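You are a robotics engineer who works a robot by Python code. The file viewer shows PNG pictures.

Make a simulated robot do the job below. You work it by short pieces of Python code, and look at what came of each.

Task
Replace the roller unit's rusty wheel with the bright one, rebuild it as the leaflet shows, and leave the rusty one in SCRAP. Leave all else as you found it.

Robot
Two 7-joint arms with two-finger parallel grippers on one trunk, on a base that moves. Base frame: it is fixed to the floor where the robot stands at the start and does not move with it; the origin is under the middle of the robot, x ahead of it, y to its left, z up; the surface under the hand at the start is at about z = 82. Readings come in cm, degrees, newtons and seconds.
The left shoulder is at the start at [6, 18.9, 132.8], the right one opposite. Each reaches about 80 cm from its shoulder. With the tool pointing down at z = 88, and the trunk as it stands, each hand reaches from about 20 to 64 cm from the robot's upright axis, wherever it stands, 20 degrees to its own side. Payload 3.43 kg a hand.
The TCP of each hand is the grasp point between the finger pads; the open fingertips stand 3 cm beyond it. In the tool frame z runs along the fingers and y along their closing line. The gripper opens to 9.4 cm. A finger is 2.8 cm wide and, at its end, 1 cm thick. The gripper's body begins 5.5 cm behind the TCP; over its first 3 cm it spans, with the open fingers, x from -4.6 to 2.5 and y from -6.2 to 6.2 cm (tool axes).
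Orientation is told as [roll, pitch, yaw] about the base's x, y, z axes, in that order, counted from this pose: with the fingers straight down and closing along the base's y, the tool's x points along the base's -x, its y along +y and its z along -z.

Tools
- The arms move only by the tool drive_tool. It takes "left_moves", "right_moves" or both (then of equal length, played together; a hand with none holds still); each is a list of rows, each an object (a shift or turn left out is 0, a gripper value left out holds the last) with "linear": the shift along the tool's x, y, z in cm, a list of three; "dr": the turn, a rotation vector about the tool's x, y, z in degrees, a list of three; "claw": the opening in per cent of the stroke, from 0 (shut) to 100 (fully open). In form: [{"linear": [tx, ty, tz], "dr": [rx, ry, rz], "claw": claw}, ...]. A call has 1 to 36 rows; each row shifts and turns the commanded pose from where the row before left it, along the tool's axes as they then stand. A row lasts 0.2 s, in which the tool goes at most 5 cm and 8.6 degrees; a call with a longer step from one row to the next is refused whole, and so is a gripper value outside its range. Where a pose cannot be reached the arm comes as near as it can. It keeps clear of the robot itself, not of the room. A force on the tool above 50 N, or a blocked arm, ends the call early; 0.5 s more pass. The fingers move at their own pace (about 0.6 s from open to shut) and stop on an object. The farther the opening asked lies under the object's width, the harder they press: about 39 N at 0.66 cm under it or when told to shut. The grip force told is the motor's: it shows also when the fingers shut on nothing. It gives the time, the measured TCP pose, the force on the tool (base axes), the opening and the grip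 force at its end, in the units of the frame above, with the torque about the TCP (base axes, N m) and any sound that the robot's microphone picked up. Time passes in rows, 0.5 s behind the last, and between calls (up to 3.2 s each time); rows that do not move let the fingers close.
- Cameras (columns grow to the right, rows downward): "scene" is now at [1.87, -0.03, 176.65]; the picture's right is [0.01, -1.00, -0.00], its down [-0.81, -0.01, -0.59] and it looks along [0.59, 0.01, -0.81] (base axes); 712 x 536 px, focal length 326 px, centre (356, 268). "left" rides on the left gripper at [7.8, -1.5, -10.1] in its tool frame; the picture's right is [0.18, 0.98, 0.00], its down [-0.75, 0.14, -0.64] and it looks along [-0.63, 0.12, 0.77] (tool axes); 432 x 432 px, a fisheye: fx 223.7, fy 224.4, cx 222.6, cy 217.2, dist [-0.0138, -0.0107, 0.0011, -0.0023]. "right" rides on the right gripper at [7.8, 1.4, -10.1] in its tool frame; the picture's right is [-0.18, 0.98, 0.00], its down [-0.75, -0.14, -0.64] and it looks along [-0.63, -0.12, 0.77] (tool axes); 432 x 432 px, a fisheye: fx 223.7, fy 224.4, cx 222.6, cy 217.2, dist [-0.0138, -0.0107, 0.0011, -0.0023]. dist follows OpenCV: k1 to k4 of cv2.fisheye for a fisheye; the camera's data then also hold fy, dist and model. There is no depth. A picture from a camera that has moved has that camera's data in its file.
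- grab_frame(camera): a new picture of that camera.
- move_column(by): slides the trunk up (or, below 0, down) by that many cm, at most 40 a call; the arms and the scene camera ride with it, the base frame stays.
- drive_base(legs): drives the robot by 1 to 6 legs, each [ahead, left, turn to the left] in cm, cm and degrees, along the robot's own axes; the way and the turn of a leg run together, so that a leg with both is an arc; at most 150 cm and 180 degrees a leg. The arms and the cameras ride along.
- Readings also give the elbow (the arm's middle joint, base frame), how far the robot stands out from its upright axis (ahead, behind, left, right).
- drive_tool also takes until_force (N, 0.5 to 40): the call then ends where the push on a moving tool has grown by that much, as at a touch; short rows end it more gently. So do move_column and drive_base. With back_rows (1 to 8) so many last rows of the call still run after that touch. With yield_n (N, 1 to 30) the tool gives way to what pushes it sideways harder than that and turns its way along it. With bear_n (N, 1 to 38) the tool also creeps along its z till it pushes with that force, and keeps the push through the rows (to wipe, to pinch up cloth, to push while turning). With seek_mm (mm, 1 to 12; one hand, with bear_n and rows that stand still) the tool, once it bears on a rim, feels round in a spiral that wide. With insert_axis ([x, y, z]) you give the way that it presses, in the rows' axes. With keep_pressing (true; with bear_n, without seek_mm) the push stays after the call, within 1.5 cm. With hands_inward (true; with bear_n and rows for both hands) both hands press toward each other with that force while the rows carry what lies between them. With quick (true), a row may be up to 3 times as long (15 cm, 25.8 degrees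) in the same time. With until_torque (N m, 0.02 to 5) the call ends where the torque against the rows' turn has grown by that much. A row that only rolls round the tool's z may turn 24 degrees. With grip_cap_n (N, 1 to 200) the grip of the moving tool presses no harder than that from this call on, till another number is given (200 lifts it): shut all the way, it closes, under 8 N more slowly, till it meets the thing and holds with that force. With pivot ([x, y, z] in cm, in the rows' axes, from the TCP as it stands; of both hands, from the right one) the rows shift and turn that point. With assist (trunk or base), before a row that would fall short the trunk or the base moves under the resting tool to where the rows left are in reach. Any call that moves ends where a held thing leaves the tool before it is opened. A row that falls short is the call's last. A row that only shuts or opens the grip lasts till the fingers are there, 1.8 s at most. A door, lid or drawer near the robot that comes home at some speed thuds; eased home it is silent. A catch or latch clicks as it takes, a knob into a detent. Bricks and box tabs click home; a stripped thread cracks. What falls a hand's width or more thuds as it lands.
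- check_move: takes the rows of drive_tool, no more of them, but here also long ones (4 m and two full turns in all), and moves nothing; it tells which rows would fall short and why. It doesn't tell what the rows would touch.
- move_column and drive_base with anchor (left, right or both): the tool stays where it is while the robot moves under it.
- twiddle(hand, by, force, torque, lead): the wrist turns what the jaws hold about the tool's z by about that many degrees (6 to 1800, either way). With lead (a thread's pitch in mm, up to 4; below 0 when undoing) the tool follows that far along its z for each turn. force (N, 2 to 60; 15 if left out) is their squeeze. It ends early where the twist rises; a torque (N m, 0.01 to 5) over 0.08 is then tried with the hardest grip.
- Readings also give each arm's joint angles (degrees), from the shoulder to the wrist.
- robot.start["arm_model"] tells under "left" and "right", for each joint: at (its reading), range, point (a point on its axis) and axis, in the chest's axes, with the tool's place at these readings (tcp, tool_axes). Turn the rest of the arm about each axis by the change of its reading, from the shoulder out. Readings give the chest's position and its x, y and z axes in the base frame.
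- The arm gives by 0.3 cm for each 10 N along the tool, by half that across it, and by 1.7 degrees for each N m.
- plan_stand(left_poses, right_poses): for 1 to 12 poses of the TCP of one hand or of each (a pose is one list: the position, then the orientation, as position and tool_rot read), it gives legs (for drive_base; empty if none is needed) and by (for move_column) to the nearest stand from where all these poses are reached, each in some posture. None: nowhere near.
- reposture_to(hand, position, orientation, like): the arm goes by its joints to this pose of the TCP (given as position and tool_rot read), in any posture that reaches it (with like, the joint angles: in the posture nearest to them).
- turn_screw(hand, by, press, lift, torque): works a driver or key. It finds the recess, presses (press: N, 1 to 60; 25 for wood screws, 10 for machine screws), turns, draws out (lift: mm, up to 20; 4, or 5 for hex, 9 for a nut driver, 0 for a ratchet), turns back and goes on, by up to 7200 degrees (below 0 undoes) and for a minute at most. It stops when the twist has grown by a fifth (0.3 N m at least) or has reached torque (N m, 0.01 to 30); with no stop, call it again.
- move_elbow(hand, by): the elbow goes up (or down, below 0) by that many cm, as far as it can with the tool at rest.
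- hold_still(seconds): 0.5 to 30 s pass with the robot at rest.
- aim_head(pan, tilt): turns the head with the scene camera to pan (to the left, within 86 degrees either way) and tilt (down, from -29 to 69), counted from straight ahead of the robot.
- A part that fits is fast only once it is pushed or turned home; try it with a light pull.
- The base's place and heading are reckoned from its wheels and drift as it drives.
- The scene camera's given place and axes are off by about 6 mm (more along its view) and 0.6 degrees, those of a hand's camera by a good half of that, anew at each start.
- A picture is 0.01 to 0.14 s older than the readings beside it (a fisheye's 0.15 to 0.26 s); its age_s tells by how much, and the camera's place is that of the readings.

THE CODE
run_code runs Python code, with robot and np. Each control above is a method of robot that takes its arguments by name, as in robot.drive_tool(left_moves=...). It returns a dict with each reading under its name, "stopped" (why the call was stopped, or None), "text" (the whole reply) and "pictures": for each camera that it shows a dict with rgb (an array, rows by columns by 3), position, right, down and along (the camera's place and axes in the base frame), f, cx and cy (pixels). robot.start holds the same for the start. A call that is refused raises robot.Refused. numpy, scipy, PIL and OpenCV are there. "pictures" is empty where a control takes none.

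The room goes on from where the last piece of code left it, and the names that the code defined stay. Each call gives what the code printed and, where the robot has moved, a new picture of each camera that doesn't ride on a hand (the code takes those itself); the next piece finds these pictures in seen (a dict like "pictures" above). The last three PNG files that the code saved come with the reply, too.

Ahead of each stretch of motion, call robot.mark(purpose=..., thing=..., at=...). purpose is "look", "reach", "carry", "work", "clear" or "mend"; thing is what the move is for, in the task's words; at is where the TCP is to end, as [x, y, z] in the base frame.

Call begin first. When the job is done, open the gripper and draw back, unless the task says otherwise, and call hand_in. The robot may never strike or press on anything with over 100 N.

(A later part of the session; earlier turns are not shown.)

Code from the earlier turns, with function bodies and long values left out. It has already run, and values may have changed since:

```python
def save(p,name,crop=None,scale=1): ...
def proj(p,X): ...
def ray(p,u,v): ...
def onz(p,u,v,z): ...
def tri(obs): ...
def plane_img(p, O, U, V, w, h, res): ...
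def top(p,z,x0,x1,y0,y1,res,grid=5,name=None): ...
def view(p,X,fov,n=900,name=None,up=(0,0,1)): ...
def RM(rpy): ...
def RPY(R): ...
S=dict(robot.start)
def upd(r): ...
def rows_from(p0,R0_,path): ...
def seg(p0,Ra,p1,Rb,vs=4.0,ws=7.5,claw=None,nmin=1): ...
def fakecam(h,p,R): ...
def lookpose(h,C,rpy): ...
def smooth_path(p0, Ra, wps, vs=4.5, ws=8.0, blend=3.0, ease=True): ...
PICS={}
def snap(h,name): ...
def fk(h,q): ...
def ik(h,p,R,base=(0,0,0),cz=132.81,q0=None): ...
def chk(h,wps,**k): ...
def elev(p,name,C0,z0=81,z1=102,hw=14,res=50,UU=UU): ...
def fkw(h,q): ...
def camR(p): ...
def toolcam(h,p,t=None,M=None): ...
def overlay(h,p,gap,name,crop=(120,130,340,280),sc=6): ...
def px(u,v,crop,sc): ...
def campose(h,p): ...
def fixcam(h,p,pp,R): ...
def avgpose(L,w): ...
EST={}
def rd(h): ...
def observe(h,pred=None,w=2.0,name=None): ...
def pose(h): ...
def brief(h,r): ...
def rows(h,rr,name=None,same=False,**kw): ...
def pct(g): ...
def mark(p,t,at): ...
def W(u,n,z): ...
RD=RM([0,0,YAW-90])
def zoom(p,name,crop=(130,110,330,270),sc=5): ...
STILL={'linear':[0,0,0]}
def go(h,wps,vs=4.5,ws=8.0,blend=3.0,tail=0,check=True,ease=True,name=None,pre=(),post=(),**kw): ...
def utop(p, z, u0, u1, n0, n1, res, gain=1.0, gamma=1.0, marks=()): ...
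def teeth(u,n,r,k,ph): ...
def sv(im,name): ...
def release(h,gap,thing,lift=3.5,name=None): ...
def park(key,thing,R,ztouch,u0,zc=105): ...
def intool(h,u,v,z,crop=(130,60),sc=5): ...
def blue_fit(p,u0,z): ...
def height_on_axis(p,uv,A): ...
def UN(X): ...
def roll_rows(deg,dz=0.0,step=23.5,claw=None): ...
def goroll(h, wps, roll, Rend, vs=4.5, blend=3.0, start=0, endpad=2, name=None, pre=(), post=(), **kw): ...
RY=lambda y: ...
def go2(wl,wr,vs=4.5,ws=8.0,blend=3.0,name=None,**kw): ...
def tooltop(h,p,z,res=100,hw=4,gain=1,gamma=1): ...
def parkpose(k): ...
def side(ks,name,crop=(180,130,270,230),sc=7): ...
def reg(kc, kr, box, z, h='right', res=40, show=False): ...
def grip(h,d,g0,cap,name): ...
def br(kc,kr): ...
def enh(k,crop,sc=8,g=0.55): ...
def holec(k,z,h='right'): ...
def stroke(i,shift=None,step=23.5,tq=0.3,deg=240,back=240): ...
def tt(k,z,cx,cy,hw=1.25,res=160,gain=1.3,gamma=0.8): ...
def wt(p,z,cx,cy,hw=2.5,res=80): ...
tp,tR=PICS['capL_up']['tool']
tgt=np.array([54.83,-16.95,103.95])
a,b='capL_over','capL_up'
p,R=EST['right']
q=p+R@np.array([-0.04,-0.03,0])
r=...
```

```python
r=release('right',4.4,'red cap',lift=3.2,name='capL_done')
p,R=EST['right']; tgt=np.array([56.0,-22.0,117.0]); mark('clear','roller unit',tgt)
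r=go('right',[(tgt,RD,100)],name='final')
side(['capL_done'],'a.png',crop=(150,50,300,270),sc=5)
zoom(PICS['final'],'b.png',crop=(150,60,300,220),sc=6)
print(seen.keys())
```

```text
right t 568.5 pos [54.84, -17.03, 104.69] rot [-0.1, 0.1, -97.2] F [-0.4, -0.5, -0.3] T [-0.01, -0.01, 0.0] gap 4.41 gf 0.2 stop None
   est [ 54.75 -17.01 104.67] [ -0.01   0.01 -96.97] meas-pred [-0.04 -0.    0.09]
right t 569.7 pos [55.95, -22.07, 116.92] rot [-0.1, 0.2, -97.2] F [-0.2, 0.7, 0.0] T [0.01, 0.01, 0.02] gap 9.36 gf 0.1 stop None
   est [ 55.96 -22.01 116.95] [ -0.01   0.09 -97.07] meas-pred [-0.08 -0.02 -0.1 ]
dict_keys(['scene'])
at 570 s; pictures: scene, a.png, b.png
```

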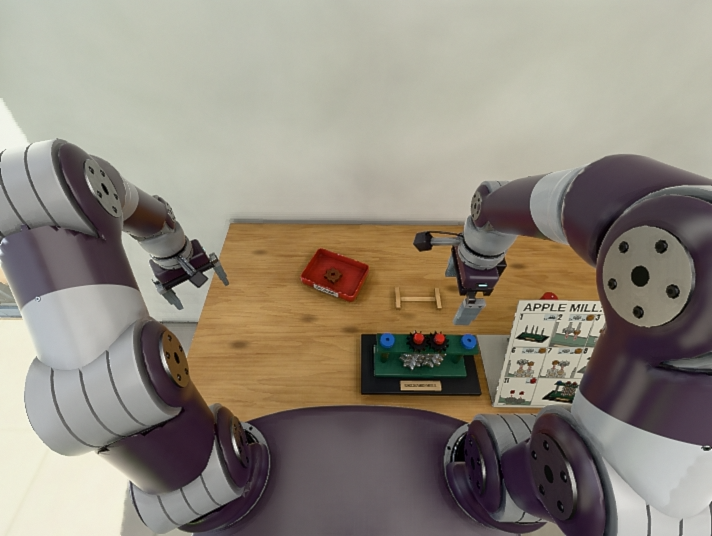

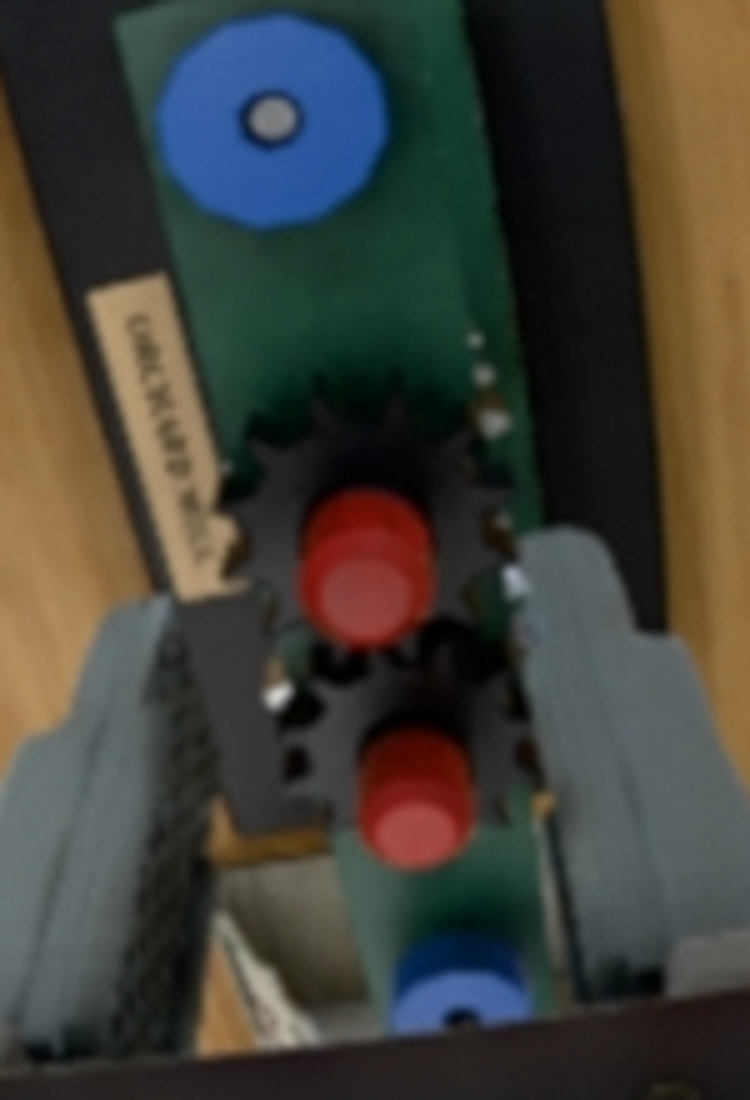

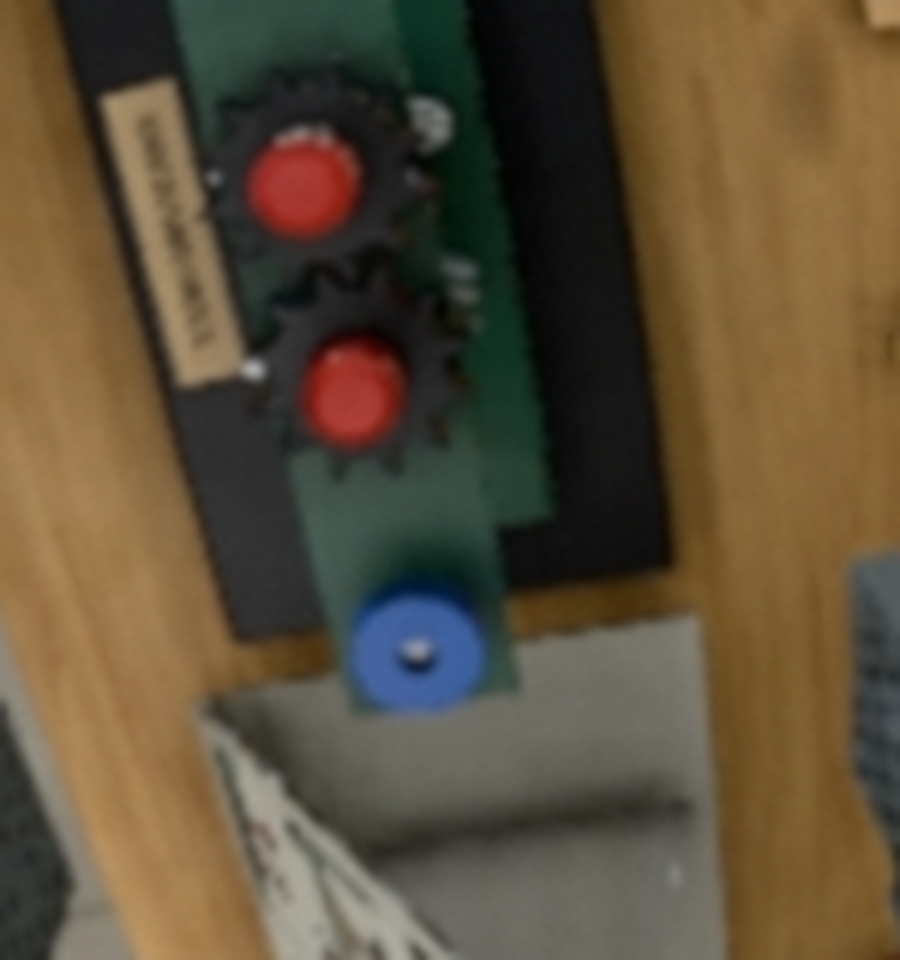

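```python
sc=robot.grab_frame(camera='scene')['pictures']['scene']
st=robot.start['pictures']['scene']
def tv(p,z=83): return plane_img(p,[105,35,z],[0,-1,0],[-1,0,0],115,68,8)
sv(np.vstack([tv(st),tv(sc)]),'a.png')
save(sc,'b.png',(290,235,510,410),6)
print(S['left_finger_gap'],S['right_finger_gap'],S['left_position'],S['right_position'])
```

```text
9.38 9.36 [67.84, 30.06, 108.15] [55.95, -22.07, 116.92]
at 570 s; pictures: a.png, b.png
```

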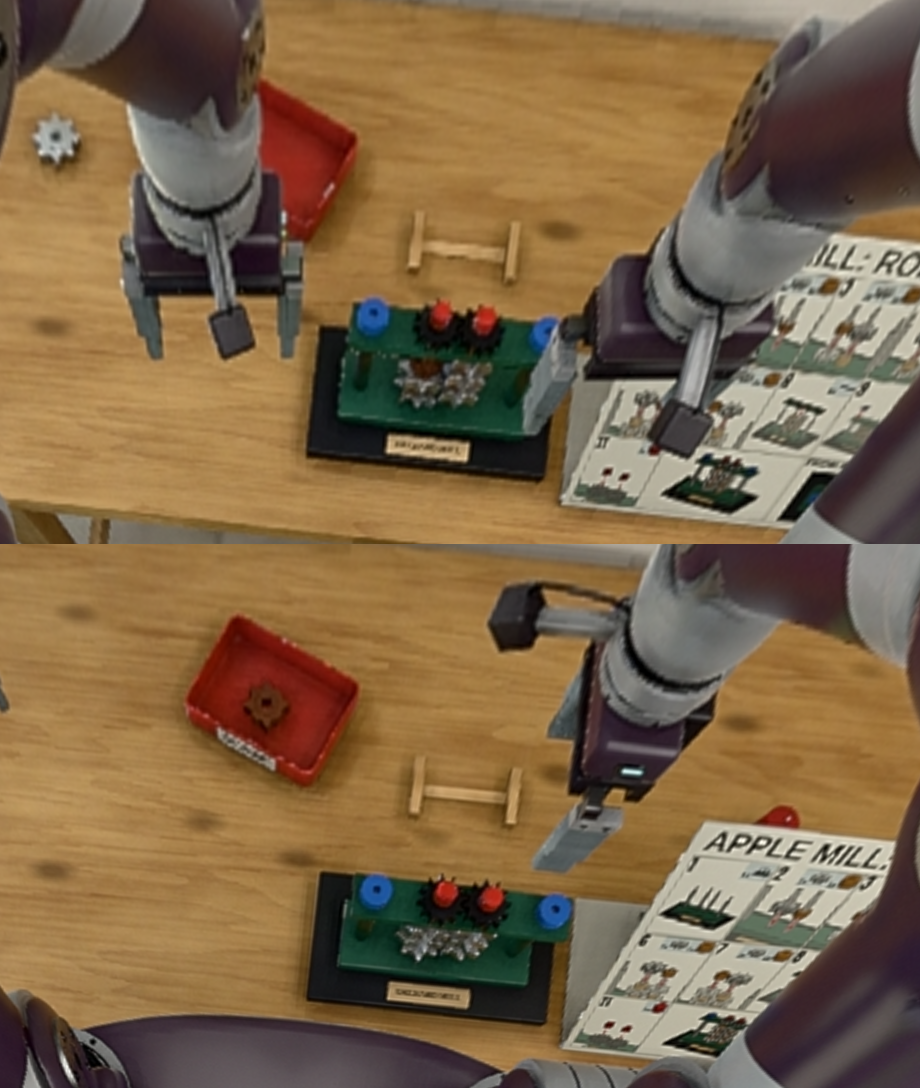

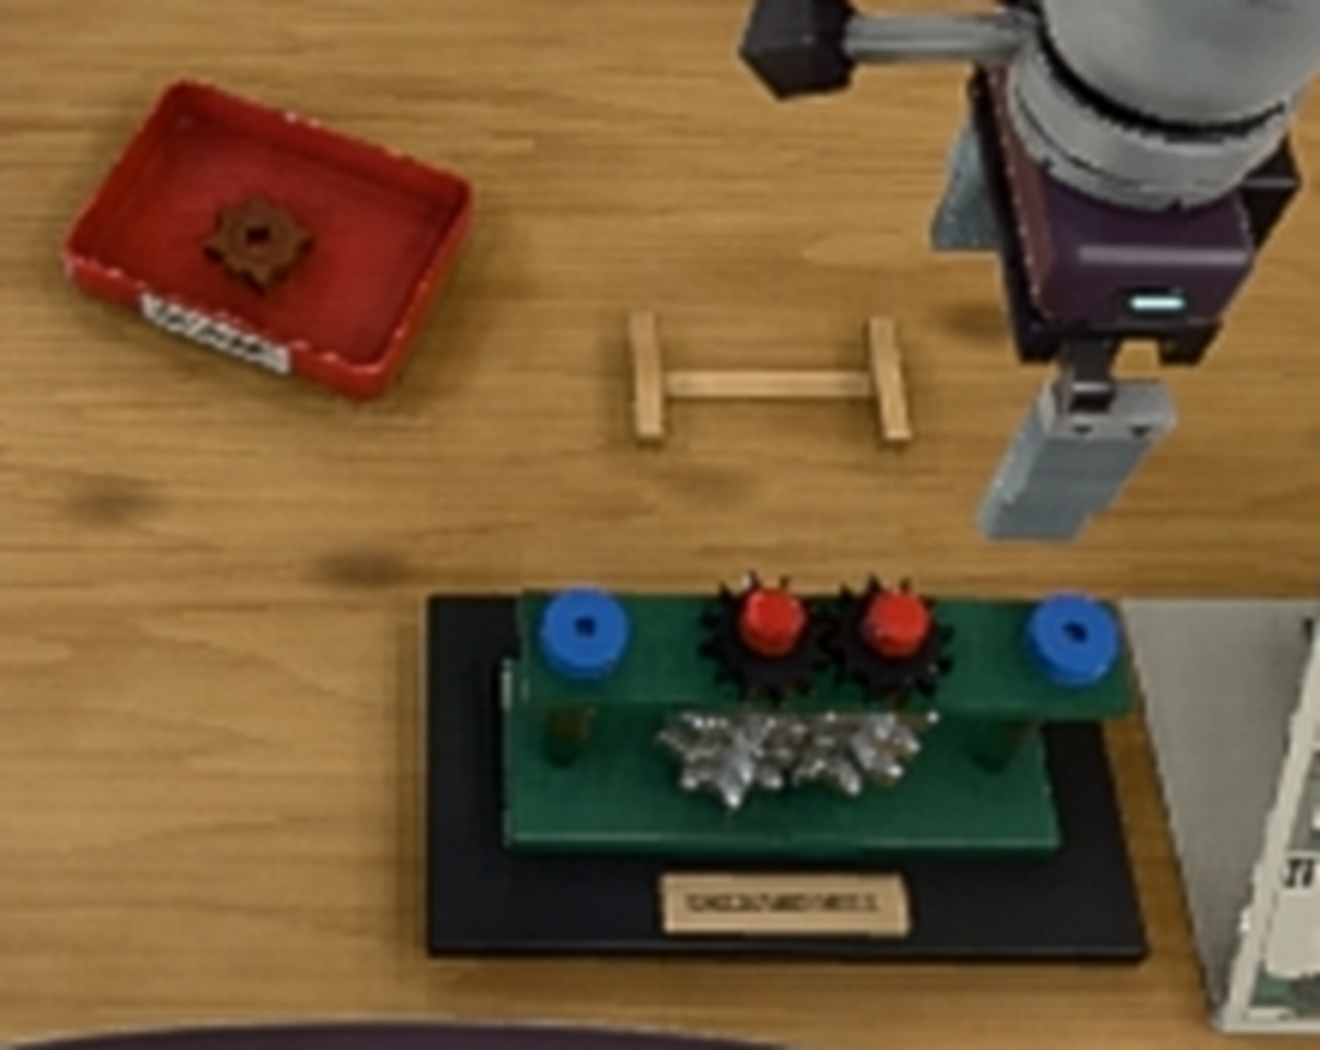

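Request:
hand_in()

```text
Handed in.
```

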